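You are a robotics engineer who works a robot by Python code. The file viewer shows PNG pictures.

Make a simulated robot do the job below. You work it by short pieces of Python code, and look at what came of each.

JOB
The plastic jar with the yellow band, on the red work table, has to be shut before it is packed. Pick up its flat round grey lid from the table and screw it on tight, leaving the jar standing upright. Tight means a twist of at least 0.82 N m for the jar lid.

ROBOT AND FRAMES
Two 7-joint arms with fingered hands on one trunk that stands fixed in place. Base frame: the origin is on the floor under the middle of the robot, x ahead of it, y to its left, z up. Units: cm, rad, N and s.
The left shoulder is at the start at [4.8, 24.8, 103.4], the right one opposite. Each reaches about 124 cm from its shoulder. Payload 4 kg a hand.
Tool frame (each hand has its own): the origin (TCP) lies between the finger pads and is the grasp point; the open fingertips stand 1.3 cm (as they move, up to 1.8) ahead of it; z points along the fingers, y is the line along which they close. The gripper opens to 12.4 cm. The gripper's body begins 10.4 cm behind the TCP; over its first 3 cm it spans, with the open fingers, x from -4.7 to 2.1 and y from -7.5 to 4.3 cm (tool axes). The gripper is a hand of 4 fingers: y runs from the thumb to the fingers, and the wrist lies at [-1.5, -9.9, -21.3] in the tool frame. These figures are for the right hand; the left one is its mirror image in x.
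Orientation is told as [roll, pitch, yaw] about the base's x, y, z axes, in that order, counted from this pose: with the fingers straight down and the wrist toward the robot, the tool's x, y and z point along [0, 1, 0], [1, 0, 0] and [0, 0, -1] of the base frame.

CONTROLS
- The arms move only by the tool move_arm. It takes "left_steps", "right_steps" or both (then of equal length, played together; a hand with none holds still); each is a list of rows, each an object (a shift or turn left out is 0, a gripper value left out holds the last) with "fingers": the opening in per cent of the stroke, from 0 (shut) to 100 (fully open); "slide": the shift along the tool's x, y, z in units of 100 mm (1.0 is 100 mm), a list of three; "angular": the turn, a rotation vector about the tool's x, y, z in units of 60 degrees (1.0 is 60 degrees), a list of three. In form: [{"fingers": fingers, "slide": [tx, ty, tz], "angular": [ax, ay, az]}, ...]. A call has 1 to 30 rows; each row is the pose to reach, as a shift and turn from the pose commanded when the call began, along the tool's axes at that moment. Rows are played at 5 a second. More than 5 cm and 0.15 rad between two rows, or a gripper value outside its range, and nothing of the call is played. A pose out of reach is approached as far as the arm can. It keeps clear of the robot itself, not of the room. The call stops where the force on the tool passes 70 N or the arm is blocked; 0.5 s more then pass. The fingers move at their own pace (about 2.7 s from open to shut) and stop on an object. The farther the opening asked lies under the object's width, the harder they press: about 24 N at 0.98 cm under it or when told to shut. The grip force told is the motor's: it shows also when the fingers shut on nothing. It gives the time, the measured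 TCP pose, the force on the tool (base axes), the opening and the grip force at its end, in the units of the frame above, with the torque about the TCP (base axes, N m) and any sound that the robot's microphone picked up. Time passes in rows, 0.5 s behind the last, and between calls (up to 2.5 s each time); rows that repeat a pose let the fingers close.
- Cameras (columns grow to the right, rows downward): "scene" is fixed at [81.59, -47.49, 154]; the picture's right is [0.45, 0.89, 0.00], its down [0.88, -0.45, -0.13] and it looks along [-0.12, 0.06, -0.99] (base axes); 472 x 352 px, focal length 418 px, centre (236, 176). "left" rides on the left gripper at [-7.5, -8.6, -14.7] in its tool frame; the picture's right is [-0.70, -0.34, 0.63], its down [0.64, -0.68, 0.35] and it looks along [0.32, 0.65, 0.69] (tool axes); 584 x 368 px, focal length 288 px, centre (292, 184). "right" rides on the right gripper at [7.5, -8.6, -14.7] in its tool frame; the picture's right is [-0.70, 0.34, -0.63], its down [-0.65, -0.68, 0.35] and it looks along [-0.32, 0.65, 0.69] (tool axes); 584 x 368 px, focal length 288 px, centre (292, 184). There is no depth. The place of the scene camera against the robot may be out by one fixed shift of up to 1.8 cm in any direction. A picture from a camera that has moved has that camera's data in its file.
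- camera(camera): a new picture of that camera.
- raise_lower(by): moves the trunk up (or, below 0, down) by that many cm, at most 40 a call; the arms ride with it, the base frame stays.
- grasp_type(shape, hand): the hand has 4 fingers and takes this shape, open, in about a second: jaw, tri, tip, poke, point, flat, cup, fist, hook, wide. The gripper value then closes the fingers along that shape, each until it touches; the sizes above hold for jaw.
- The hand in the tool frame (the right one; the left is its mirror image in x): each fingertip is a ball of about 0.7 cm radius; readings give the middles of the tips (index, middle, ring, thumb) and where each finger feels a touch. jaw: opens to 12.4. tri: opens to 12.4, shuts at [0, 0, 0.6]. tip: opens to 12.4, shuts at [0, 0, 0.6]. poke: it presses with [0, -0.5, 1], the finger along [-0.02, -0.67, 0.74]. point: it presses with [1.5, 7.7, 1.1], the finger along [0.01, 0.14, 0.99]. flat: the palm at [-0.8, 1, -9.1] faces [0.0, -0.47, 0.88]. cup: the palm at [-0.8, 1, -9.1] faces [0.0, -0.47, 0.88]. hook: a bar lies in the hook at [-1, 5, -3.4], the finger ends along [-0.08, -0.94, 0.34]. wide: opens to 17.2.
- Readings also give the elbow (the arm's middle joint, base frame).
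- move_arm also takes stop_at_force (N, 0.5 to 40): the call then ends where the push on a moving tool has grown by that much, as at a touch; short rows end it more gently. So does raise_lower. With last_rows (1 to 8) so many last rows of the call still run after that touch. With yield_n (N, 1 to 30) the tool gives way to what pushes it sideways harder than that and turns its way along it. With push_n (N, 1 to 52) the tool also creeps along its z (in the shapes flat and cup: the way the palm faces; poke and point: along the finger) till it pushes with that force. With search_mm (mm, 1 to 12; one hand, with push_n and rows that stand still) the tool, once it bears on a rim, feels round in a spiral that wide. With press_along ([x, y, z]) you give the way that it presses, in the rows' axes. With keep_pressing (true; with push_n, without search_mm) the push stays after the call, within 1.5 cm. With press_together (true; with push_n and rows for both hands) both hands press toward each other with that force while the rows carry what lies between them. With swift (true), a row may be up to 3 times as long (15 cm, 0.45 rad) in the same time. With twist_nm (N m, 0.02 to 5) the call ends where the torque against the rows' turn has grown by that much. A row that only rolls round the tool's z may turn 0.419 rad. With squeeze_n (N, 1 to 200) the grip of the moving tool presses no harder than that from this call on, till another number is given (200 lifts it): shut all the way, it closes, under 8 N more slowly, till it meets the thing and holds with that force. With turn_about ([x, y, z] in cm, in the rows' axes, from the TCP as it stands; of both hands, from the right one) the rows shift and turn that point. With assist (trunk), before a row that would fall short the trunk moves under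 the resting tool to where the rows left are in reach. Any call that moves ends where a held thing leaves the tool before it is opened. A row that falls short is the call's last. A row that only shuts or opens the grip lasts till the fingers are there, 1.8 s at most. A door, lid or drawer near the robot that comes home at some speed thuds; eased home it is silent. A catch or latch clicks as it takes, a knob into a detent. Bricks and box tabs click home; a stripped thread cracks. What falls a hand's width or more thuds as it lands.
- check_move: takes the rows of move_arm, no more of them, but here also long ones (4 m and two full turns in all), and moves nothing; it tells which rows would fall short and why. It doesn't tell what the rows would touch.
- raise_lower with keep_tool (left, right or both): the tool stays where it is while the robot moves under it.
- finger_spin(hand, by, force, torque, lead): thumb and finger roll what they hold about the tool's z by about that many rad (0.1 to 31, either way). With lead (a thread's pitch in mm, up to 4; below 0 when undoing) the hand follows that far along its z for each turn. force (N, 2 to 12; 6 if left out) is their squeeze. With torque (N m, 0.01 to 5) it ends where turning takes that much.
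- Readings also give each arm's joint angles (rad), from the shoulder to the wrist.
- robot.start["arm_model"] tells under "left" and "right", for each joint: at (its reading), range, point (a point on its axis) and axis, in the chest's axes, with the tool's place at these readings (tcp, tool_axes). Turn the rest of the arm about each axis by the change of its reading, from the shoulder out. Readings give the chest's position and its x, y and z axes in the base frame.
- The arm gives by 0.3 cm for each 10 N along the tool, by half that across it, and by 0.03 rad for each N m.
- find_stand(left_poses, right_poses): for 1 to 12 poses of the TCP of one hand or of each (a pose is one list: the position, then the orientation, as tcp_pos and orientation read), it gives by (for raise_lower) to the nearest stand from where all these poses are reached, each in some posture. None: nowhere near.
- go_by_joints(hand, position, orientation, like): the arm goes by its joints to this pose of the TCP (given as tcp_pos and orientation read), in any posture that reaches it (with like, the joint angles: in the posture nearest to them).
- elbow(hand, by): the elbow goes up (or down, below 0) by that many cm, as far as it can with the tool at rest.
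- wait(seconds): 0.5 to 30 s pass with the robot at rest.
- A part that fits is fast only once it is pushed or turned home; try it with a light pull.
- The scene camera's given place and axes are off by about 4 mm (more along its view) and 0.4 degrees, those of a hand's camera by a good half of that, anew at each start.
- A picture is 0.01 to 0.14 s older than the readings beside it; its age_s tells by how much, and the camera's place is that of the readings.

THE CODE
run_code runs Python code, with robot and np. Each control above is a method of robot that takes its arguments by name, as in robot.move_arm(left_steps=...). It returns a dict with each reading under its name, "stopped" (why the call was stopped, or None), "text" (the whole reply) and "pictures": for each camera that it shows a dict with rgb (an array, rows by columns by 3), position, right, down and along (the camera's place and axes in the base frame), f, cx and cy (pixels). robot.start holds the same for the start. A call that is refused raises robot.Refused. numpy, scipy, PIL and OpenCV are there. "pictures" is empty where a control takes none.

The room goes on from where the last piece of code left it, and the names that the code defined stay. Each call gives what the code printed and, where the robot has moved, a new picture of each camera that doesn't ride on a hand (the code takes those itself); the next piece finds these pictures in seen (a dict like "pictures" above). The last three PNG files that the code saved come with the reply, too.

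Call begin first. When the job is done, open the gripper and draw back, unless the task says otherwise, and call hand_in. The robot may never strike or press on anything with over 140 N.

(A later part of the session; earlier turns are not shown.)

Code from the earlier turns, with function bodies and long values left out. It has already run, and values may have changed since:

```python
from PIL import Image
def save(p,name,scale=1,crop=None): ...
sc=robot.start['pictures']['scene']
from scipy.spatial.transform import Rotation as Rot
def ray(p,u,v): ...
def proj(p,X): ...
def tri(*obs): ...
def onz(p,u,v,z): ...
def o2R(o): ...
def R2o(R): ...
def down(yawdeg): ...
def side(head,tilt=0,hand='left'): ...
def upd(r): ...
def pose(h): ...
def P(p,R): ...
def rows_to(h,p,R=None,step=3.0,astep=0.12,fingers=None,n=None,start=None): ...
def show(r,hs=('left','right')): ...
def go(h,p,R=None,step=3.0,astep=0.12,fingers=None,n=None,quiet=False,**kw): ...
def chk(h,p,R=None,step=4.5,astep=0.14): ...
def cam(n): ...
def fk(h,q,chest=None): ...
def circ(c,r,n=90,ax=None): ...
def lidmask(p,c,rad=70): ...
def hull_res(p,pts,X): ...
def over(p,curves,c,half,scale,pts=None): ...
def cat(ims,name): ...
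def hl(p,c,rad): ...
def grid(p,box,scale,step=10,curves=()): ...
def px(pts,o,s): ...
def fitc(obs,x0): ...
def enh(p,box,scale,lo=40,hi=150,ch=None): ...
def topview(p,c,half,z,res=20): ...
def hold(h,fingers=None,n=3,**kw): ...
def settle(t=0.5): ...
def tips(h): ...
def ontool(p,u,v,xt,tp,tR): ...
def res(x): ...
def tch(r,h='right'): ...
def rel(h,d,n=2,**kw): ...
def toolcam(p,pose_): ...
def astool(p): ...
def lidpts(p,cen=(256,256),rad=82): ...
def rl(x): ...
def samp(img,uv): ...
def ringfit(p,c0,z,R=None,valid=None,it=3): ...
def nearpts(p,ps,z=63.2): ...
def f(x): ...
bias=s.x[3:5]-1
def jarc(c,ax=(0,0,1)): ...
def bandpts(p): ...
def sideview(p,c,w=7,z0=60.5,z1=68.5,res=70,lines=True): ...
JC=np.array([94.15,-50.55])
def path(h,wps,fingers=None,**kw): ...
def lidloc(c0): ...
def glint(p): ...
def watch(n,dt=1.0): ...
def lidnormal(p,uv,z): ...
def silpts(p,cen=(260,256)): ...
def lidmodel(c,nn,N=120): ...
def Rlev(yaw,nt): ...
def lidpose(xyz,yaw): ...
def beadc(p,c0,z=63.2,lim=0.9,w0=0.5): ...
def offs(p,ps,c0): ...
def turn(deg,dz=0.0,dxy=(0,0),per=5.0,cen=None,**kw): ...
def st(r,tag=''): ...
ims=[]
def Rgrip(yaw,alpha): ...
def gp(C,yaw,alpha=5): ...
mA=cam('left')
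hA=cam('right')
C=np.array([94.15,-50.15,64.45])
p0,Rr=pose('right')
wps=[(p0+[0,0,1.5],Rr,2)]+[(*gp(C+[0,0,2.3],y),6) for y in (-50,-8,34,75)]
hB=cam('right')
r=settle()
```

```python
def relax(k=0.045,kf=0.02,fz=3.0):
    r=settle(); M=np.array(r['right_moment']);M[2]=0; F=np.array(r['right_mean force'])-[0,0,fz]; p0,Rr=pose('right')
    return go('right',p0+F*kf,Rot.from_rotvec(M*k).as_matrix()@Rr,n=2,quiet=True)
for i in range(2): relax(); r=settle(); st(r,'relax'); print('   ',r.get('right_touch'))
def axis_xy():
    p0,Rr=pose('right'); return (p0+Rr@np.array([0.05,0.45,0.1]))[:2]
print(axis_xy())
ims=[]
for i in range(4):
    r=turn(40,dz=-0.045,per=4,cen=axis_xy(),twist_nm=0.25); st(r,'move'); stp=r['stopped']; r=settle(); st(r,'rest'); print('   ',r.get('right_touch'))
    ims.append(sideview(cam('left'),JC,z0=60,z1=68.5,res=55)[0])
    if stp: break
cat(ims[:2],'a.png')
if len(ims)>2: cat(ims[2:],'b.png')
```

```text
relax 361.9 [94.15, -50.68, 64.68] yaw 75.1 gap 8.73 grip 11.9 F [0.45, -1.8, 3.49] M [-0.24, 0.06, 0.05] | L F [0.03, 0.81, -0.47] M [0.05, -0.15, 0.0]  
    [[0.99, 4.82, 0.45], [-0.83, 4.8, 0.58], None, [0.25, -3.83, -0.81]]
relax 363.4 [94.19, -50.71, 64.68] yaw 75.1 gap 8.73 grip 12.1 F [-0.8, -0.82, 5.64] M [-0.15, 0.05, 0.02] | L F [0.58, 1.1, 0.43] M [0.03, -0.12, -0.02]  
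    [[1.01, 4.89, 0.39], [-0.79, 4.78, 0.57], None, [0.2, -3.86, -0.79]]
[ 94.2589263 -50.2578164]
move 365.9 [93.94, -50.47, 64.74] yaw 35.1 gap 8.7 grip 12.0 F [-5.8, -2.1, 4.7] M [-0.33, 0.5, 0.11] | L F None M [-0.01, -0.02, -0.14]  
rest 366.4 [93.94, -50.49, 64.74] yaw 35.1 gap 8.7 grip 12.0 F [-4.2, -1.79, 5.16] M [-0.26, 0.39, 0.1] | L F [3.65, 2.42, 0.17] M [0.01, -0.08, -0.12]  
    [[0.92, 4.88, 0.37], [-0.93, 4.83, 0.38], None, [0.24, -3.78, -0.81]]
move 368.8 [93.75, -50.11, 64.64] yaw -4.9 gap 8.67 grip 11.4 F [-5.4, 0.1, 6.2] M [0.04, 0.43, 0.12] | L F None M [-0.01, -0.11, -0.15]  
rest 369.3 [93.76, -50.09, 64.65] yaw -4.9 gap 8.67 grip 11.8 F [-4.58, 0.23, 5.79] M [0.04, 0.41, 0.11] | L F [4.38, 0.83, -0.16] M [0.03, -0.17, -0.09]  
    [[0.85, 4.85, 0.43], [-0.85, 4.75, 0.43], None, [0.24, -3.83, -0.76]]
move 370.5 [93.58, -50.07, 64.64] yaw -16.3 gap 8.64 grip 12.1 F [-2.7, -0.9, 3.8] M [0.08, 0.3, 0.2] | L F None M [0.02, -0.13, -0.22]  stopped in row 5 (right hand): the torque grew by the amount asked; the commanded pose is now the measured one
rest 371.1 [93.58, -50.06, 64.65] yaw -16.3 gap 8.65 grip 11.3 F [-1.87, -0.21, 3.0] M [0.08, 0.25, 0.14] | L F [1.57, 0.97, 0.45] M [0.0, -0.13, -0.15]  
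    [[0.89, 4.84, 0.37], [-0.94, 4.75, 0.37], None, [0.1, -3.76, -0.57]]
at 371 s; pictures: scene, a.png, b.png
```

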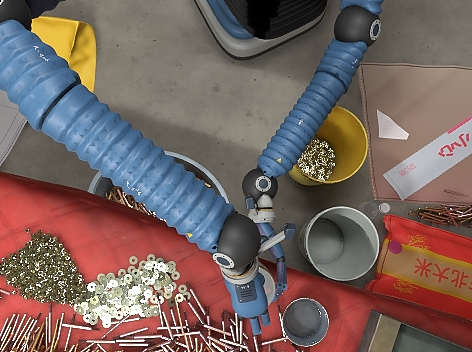

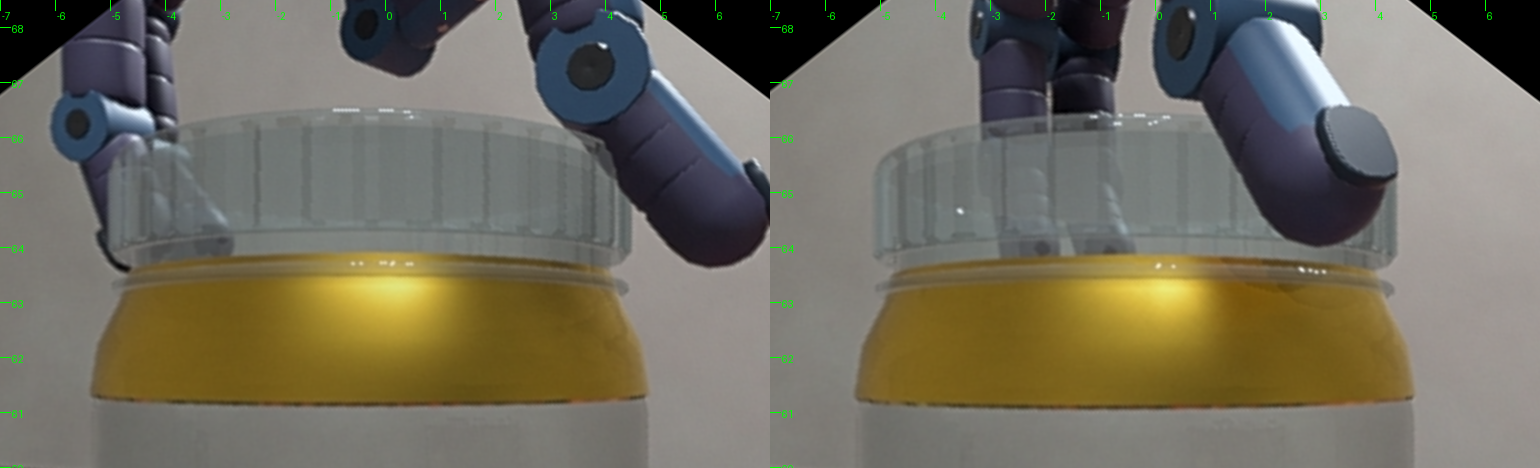

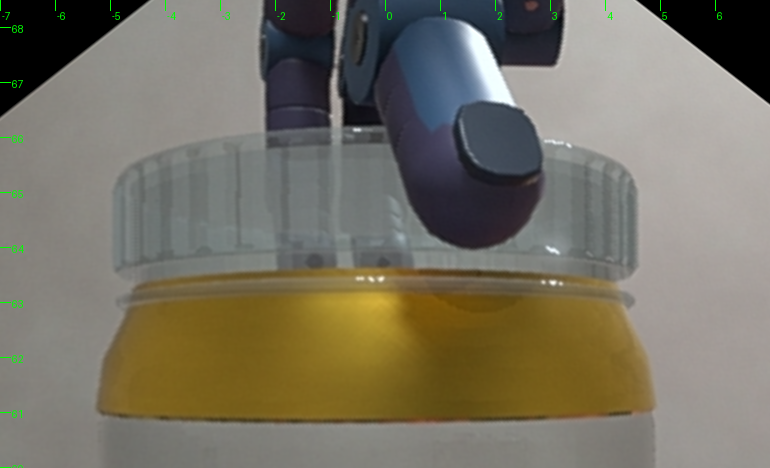

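```python
r=hold('right',90,7); r=settle(); st(r,'open')
hA=cam('right'); cc=beadc(hA,[94.1,-50.1])[0]-pose('right')[1][:2,:2]@bias; print(cc)
mS=cam('left')
C=np.array([cc[0],cc[1],64.25])
r=go('right',*gp(C+[0,0,0.3],25),n=8,quiet=True); settle()
r=go('right',*gp(C,25),n=2,quiet=True); r=settle(); st(r,'placed')
r=hold('right',60,10,squeeze_n=200); st(r,'grip'); print(r.get('right_touch'),r['right_fingertips'])
for i in range(2): relax(fz=6); r=settle(); st(r,'relax'); print('   ',r.get('right_touch'))
mT=cam('left')
cat([sideview(mS,JC,z0=60,z1=68.5,res=60)[0],sideview(mT,JC,z0=60,z1=68.5,res=60)[0]],'a.png')
```

```text
open 374.2 [93.69, -49.91, 64.59] yaw -16.4 gap 10.92 grip 0.0 F [-0.1, 0.0, -0.36] M [-0.02, 0.02, 0.01] | L F [0.08, -0.45, 1.62] M [0.02, -0.05, -0.02]  
[ 94.19256181 -50.19839963]
placed 377.9 [94.16, -50.34, 64.28] yaw 24.9 gap 10.92 grip 0.0 F [0.13, -0.16, 0.15] M [-0.01, 0.03, 0.01] | L F [0.21, -0.12, 1.31] M [0.03, -0.03, -0.02]  
grip 381.0 [93.89, -50.31, 64.63] yaw 24.9 gap 8.62 grip 23.8 F [-3.84, -1.56, 4.31] M [-0.34, 0.68, 0.0] | L F [2.34, 0.81, 0.47] M [0.0, -0.11, -0.03]  
[[0.87, 4.88, 0.5], [-0.84, 4.77, 0.48], None, [0.16, -3.75, -0.75]] [[0.88, 5.26, 0.49], [-0.89, 5.21, 0.49], [-2.41, -0.72, -7.9], [0.01, -5.26, 0.18]]
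relax 382.6 [93.84, -50.33, 64.66] yaw 24.9 gap 8.62 grip 24.2 F [-5.28, -2.36, 6.08] M [-0.19, 0.4, -0.01] | L F [5.01, 1.39, -0.09] M [0.03, -0.12, -0.08]  
    [[0.85, 4.96, 0.41], [-0.74, 4.88, 0.49], None, [0.08, -3.63, -0.72]]
relax 384.4 [93.69, -50.34, 64.7] yaw 24.9 gap 8.62 grip 23.5 F [-2.96, -1.54, 7.09] M [-0.03, 0.08, -0.01] | L F [4.09, 1.75, -0.15] M [0.0, -0.1, -0.05]  
    [[0.88, 5.08, 0.47], [-0.79, 5.08, 0.36], None, [0.06, -3.47, -0.7]]
at 384 s; pictures: scene, a.png
```

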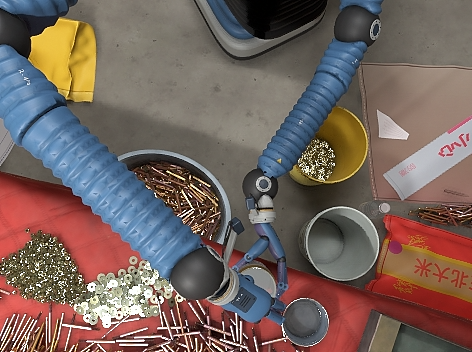

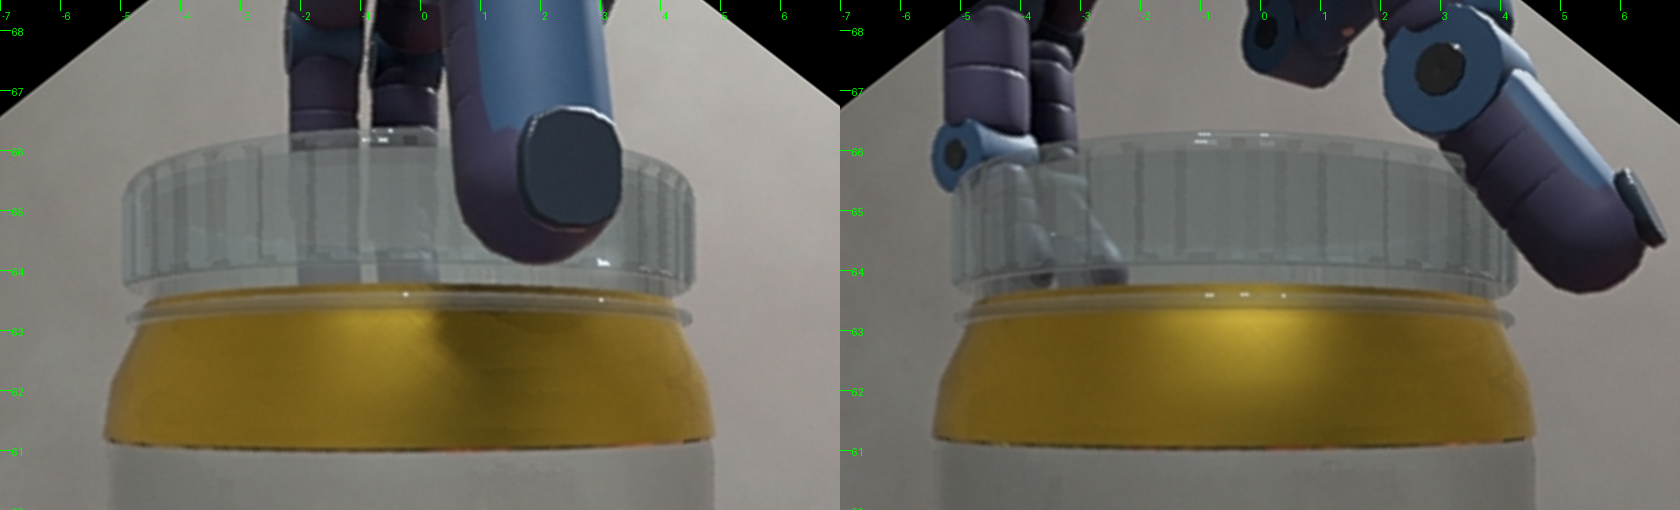

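```python
def axis_xy():
    p0,Rr=pose('right'); return (p0+Rr@np.array([0.05,0.7,0.1]))[:2]
def twist(r):
    p0,_=pose('right'); a=axis_xy()-p0[:2]; F=np.array(r.get('right_mean force',r['right_wrist_force'])); return r['right_moment'][2]-(a[0]*F[1]-a[1]*F[0])/100
seq=[cam('left')]; T=0
for i in range(10):
    r=turn(4,dz=-0.01,per=1.4,cen=axis_xy(),twist_nm=float(max(0.15,1.12-T))); T=twist(r); st(r,'T=%.2f'%T); print('     ',r.get('right_touch'),r.get('left_touch'))
    seq.append(cam('left'))
    if T>1.0 or r['stopped'] or r.get('heard'): break
r=settle(); st(r,'rest T=%.2f'%twist(r))
cat([sideview(p,JC,z0=54,z1=68.5,res=55)[0] for p in (seq[0],seq[-1])],'a.png')
```

```text
T=0.39 385.6 [93.65, -50.31, 64.68] yaw 21.6 gap 8.64 grip 23.5 F [-5.9, -2.4, 7.5] M [-0.03, 0.31, 0.39] | L F None M [-0.01, -0.03, -0.4]  
      [[0.85, 5.08, 0.38], [-0.64, 5.02, 0.35], None, [0.01, -3.51, -0.62]] [[-0.84, 5.16, -0.03], [0.88, 5.03, 0.52], [2.58, 5.13, -0.04], [-0.18, -3.37, -2.71]]
T=0.67 386.7 [93.61, -50.25, 64.73] yaw 18.2 gap 8.62 grip 24.4 F [-3.4, -2.2, 6.8] M [0.0, 0.29, 0.66] | L F None M [0.02, -0.08, -0.61]  
      [[1.04, 5.07, 0.53], [-0.7, 5.12, 0.37], None, [0.07, -3.52, -0.6]] [[-0.77, 5.22, -0.07], [0.9, 5.02, 0.46], [2.61, 5.13, 0.02], [-0.05, -3.33, -2.66]]
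T=0.84 387.7 [93.67, -50.22, 64.67] yaw 14.4 gap 8.62 grip 24.1 F [-5.5, -2.8, 7.4] M [-0.02, 0.4, 0.83] | L F None M [0.02, -0.05, -0.86]  
      [[0.95, 5.17, 0.45], [-0.66, 5.06, 0.41], None, [0.18, -3.52, -0.59]] [[-0.81, 5.23, 0.07], [0.88, 5.0, 0.5], [2.59, 5.07, -0.03], [-0.05, -3.44, -2.64]]
T=0.98 388.7 [93.49, -50.24, 64.64] yaw 10.8 gap 8.56 grip 24.2 F [-4.7, -1.7, 9.1] M [0.04, 0.43, 0.98] | L F None M [-0.03, -0.18, -1.0]  
      [[0.94, 5.13, 0.37], [-0.62, 5.11, 0.35], None, [0.06, -3.44, -0.61]] [[-0.75, 5.15, 0.06], [0.94, 5.05, 0.5], [2.63, 5.15, -0.01], [-0.2, -3.41, -2.48]]
T=1.11 389.9 [93.5, -50.04, 64.7] yaw 7.0 gap 8.5 grip 24.0 F [-5.2, -1.0, 8.2] M [0.06, 0.59, 1.11] | L F None M [-0.03, -0.17, -1.15]  
      [[0.96, 5.01, 0.37], [-0.64, 5.23, 0.42], None, [0.04, -3.55, -0.49]] [[-0.81, 5.2, -0.1], [0.88, 4.98, 0.57], [2.55, 5.05, 0.0], [-0.11, -3.5, -2.46]]
rest T=1.12 390.4 [93.5, -50.03, 64.7] yaw 7.0 gap 8.5 grip 23.9 F [-5.02, -1.76, 8.83] M [0.02, 0.57, 1.11] | L F [4.48, 0.88, -0.36] M [0.0, -0.15, -1.17]
at 390 s; pictures: scene, a.png
```

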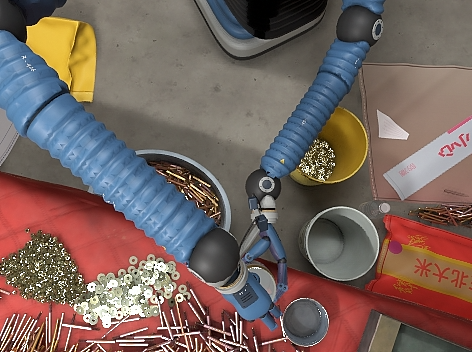

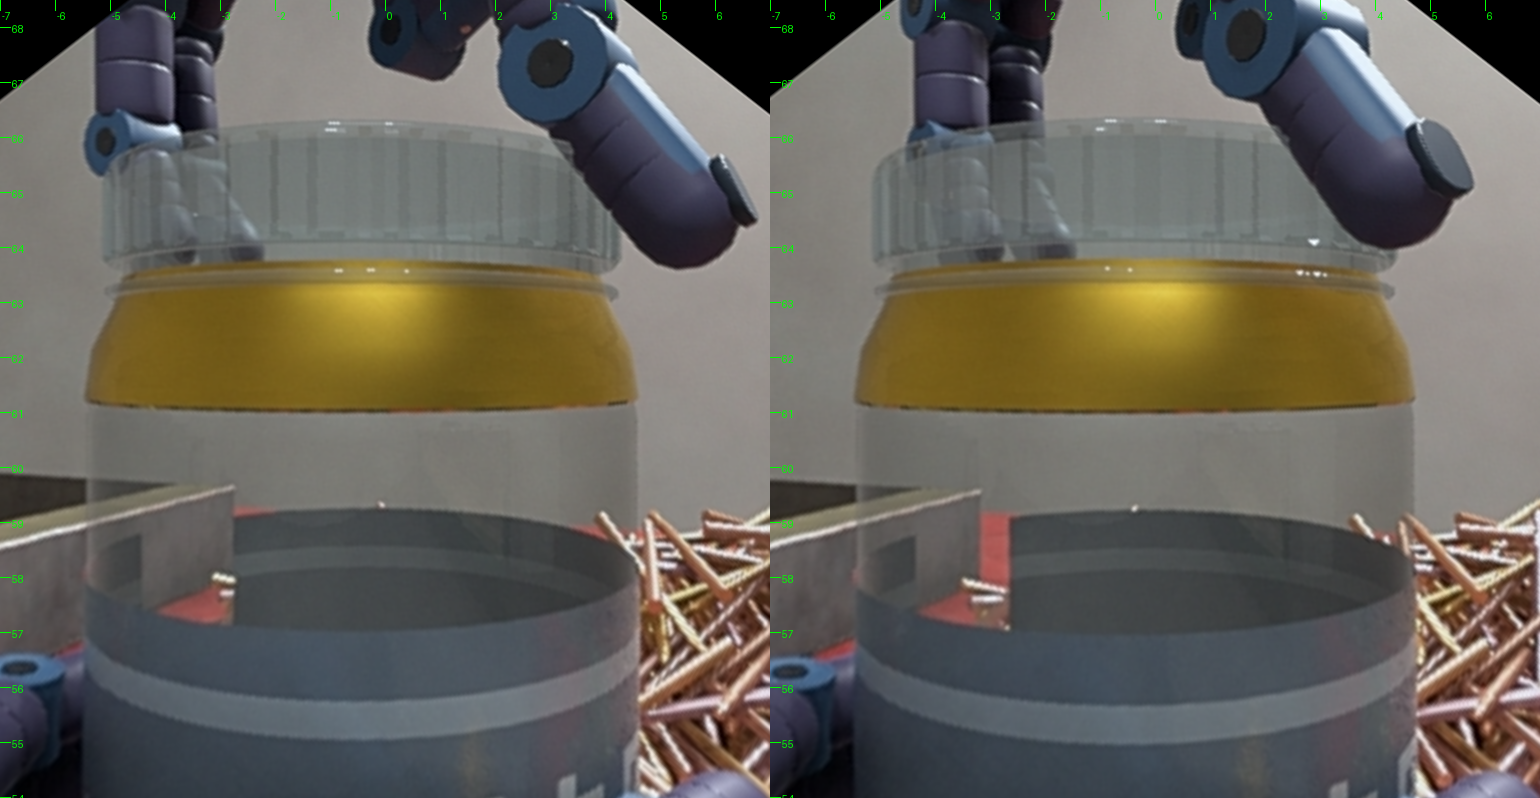

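```python
r=hold('right',100,9); r=settle(); st(r,'open')
mU=cam('left'); hU=cam('right')
strips=[sideview(p,JC,z0=63,z1=66.8,res=70)[0] for p in seq+[mU]]
o=Image.new('RGB',(strips[0].width,sum(s_.height for s_ in strips)))
for i,s_ in enumerate(strips): o.paste(s_,(0,i*s_.height))
o.save('a.png')
r=rel('right',[0,0,7],n=5); r=settle(); st(r,'up')
sideview(cam('left'),JC,z0=60,z1=68,res=80)[0].save('b.png')
```

```text
open 393.3 [93.45, -49.99, 64.8] yaw 8.5 gap 12.04 grip 0.1 F [-0.17, -0.23, 0.04] M [0.0, 0.01, -0.01] | L F [0.03, -0.15, -0.06] M [-0.02, -0.05, 0.0]  
up 395.3 [93.68, -50.14, 71.2] yaw 8.5 gap 12.04 grip 0.0 F [0.16, -0.16, -0.38] M [0.0, 0.01, -0.02] | L F [-0.07, 0.09, -0.2] M [0.01, -0.02, 0.01]
at 395 s; pictures: scene, a.png, b.png
```

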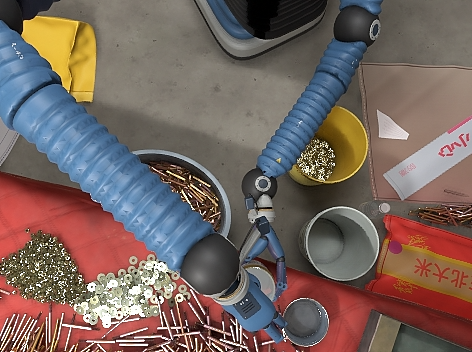

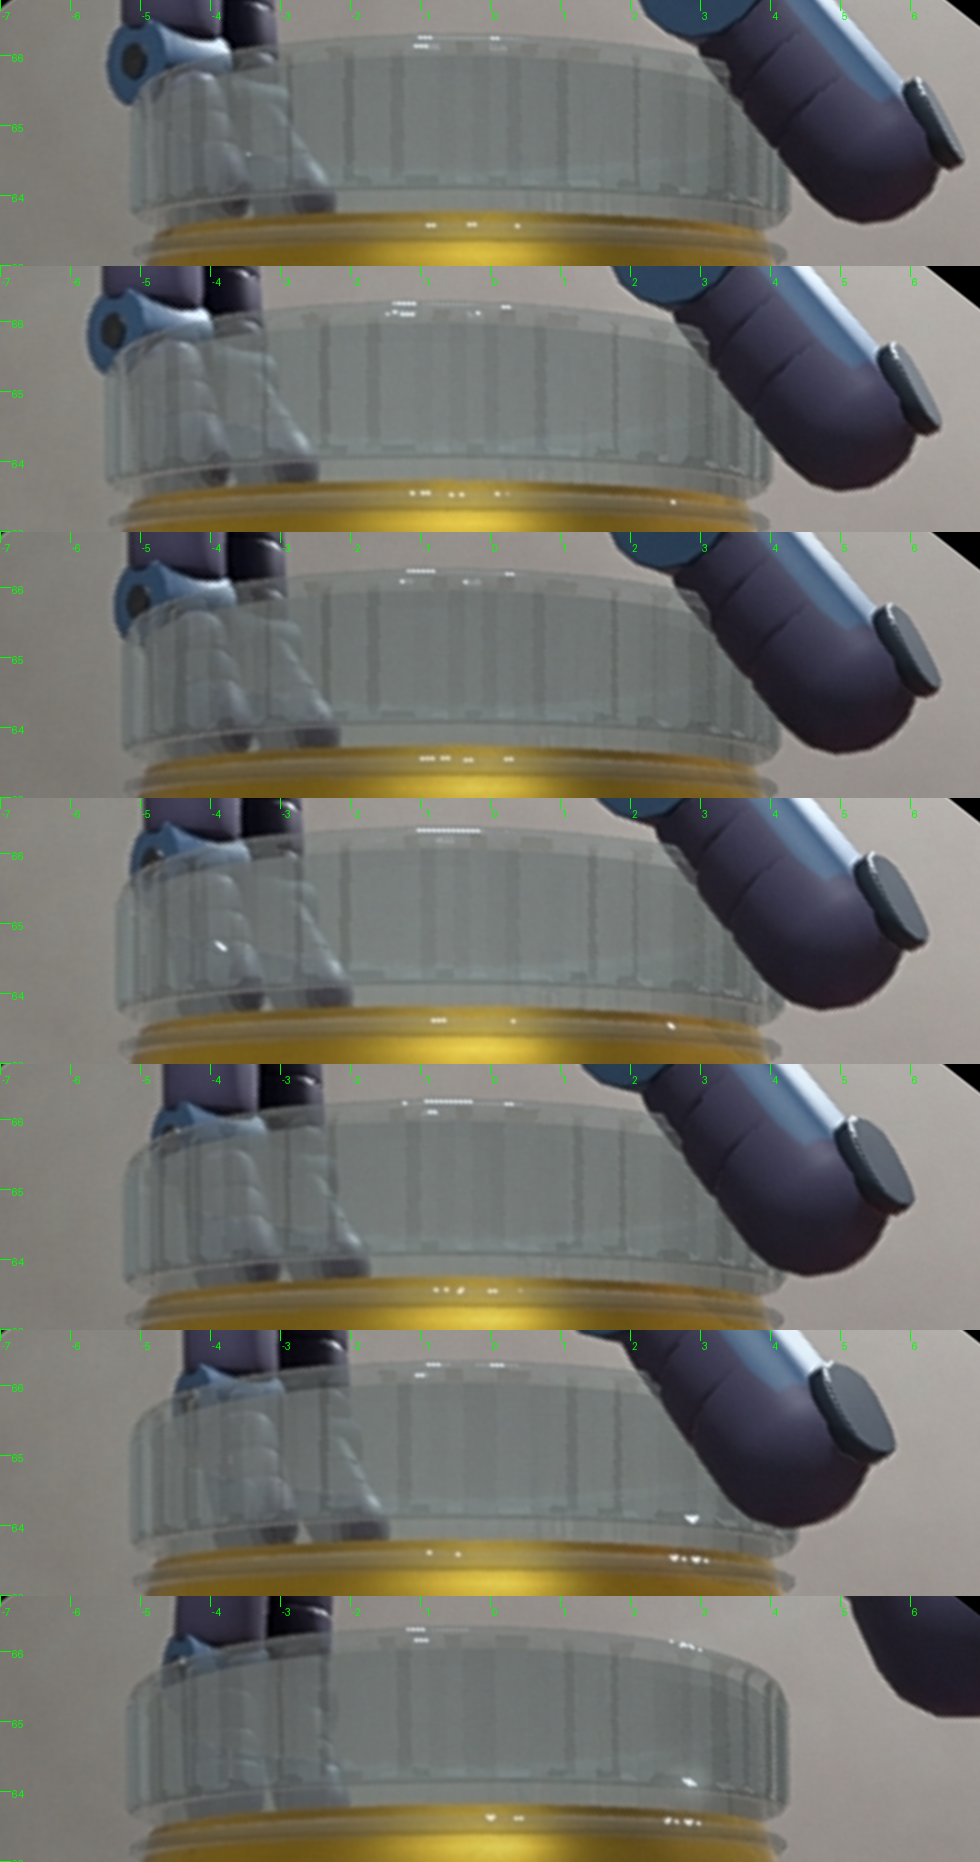

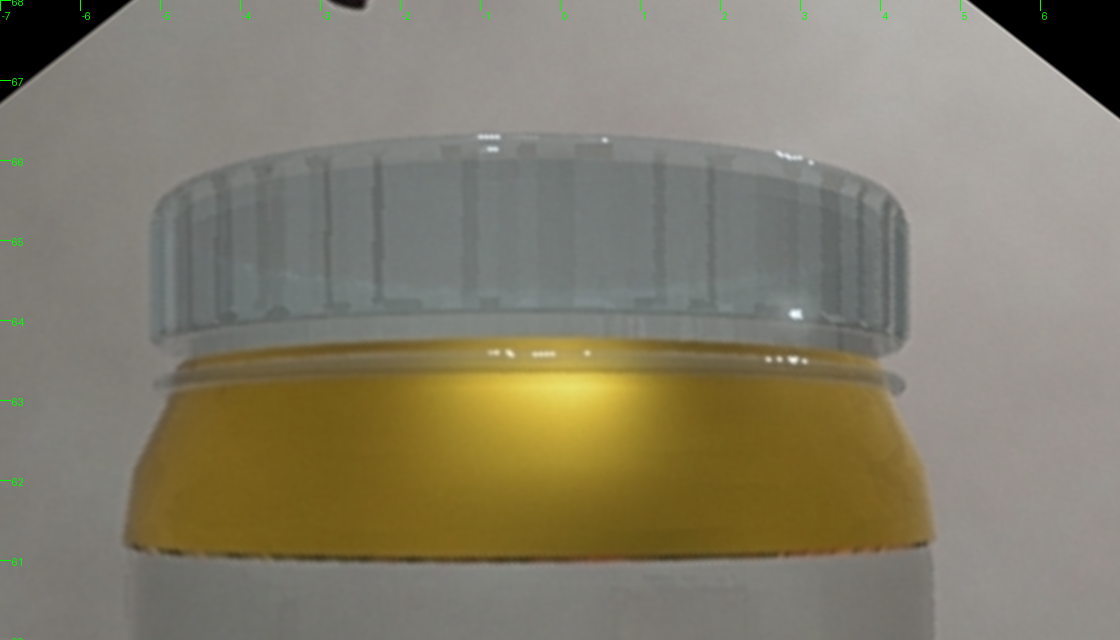

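```python
r=go('right',[90,-54,76],down(0),step=2,quiet=True)
r=go('right',[68,-68,76],down(0),step=2.5,quiet=True); settle()
r=hold('left',0,4,squeeze_n=8); tch(r,'left')
r=hold('left',80,5); tch(r,'left')
r=hold('left',100,6); r=settle(); tch(r,'left')
mV=cam('left')
cat([grid(mV,(130,30,560,368),2,step=20,curves=jarc([94.1,-50.3])),grid(cam('scene'),(210,220,340,352),5)],'a.png')
```

```text
400.8 [93.97, -51.71, 54.54] gap 9.09 grip 8.6 F [0.24, -0.17, 0.0] M [-0.02, -0.04, -0.02] touch [[-0.85, 4.81, 0.28], [0.93, 4.73, 0.35], None, [-0.21, -3.62, -2.93]]  
402.7 [93.97, -51.71, 54.54] gap 9.91 grip 0.0 F [-0.03, -0.05, 0.0] M [0.01, -0.01, 0.05] touch None  
409.5 [93.97, -51.71, 54.54] gap 11.67 grip 0.2 F [0.0, -0.11, 0.09] M [-0.01, 0.0, -0.01] touch None
at 410 s; pictures: scene, a.png
```

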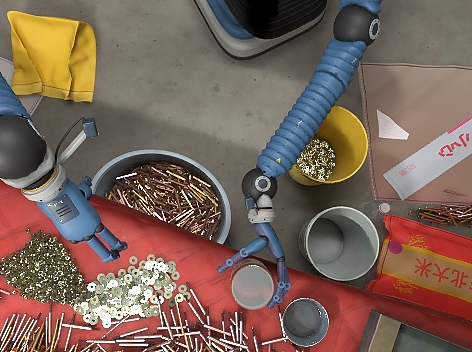

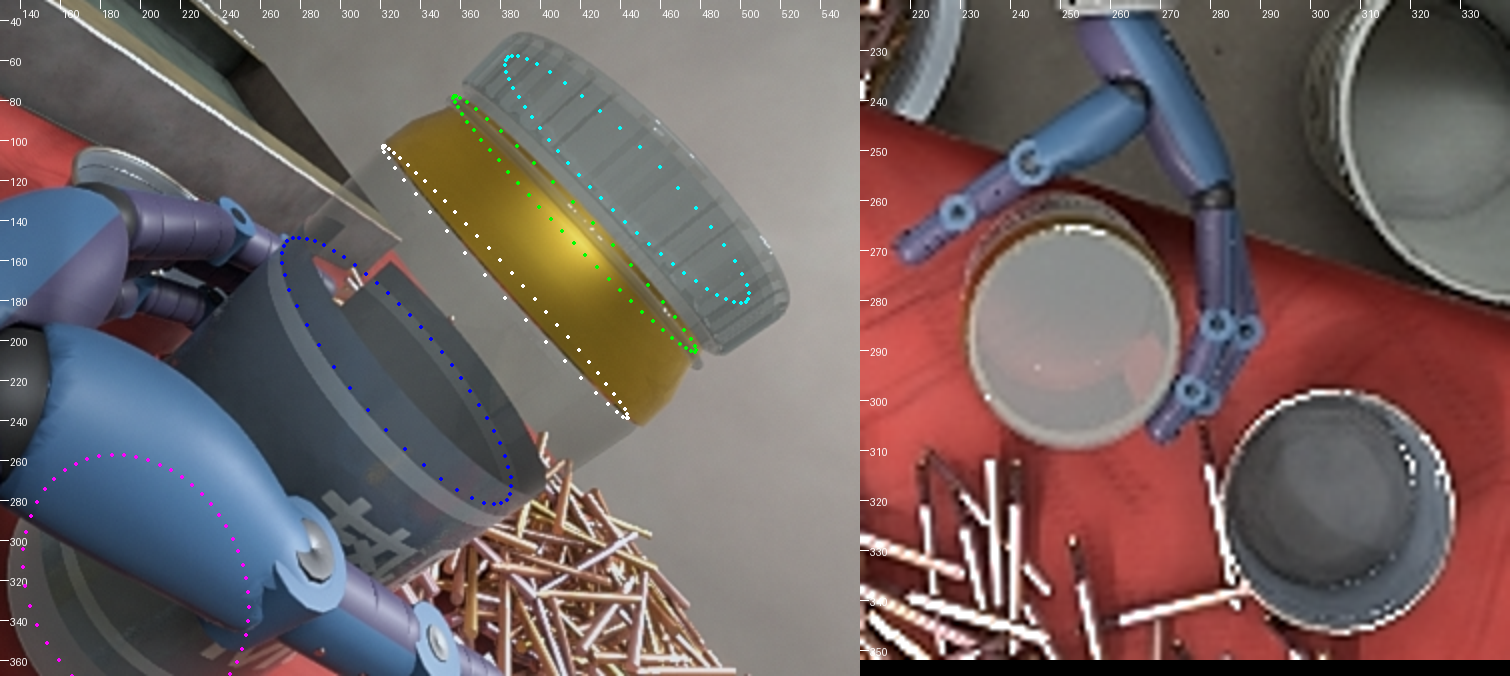

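```python
pL,RL=pose('left')
r=go('left',pL-RL[:,2]*7+RL[:,1]*0.3,RL,step=0.4,stop_at_force=3,quiet=True); tch(r,'left')
r=go('left',pL-RL[:,2]*14+[0,0,2],RL,step=1.2,quiet=True); settle()
mW=cam('left')
r=go('left',pL-RL[:,2]*24+[0,0,9],RL,step=1.5,quiet=True); r=settle(2); show(r)
sF=cam('scene')
cat([grid(sc,(0,60,472,352),2,step=50),grid(sF,(0,60,472,352),2,step=50)],'a.png')
sideview(mW,[93.9,-50.4],w=9,z0=44,z1=68,res=36)[0].save('b.png')
save(cam('right'),'c.png',2)
```

```text
415.7 [90.89, -45.35, 54.65] gap 11.67 grip 0.0 F None M [0.01, 0.04, -0.04] touch None  
t 422.4 stopped: None
  left [82.32, -31.05, 63.37] [-1.574, -0.001, 0.516] F [-0.1, -0.6, 0.1] M [0.03, -0.02, 0.0] gap 11.67 grip 0.0 q [1.374, 0.099, -1.133, 1.78, -0.449, -1.004, 2.676] elb [50.61, 26.73, 46.44]
  right [67.86, -68.19, 76.27] [0.002, 0.0, 0.001] F [0.5, -0.3, -0.5] M [0.01, -0.02, 0.02] gap 12.04 grip 0.1 q [0.134, 1.536, 0.805, 1.831, 1.487, -1.339, 0.239] elb [13.82, -77.1, 79.66]
  * left_mean force [-0.05, 0.12, -0.05]
  * right_mean force [0.01, -0.09, -0.06]
at 424 s; pictures: scene, a.png, b.png, c.png
```

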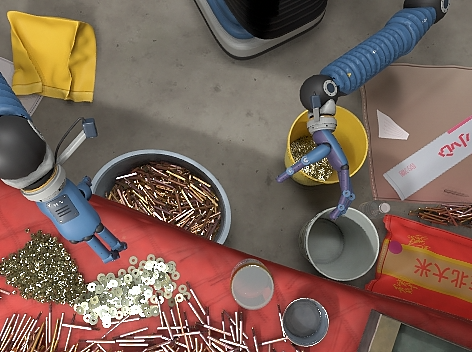

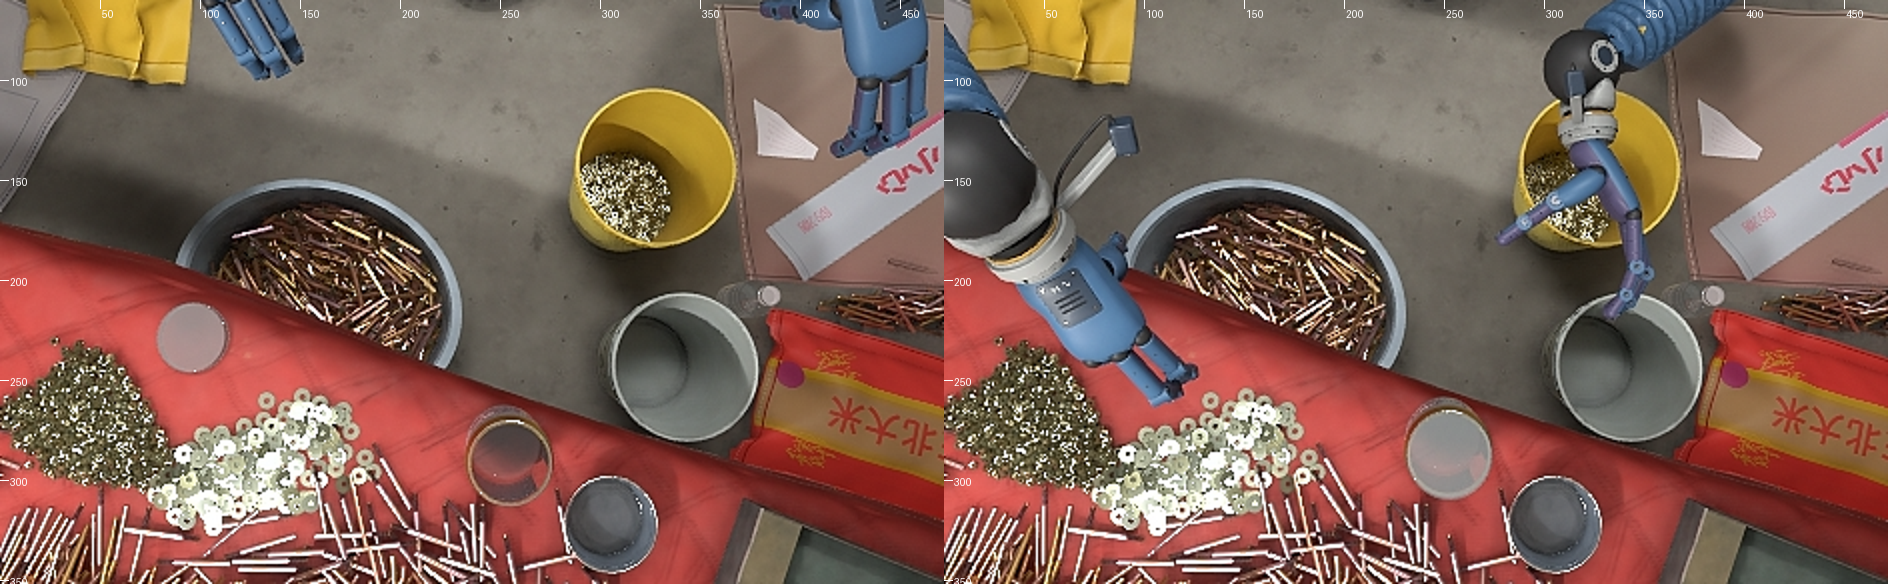

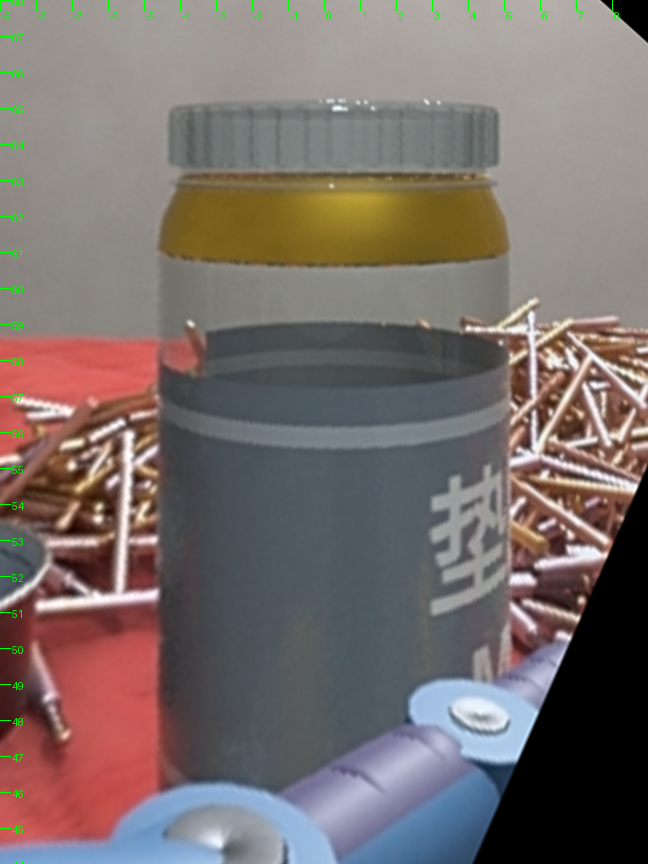

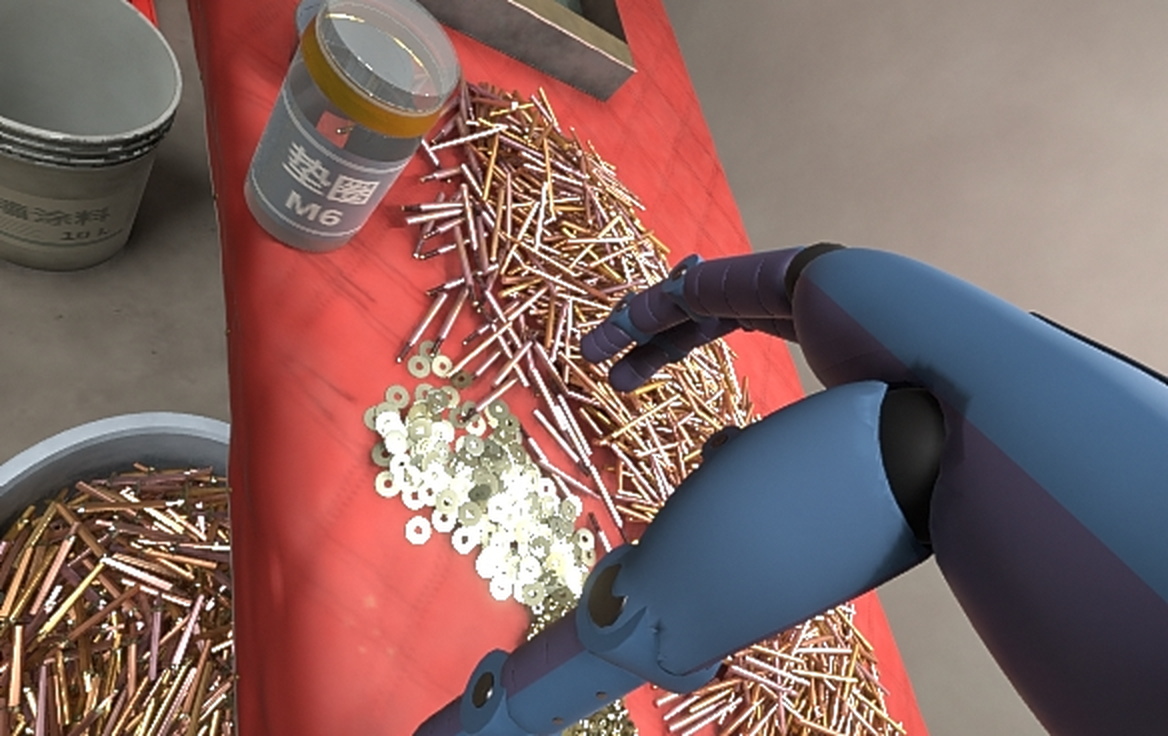

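Request:
hand_in()

```text
Handed in.
```

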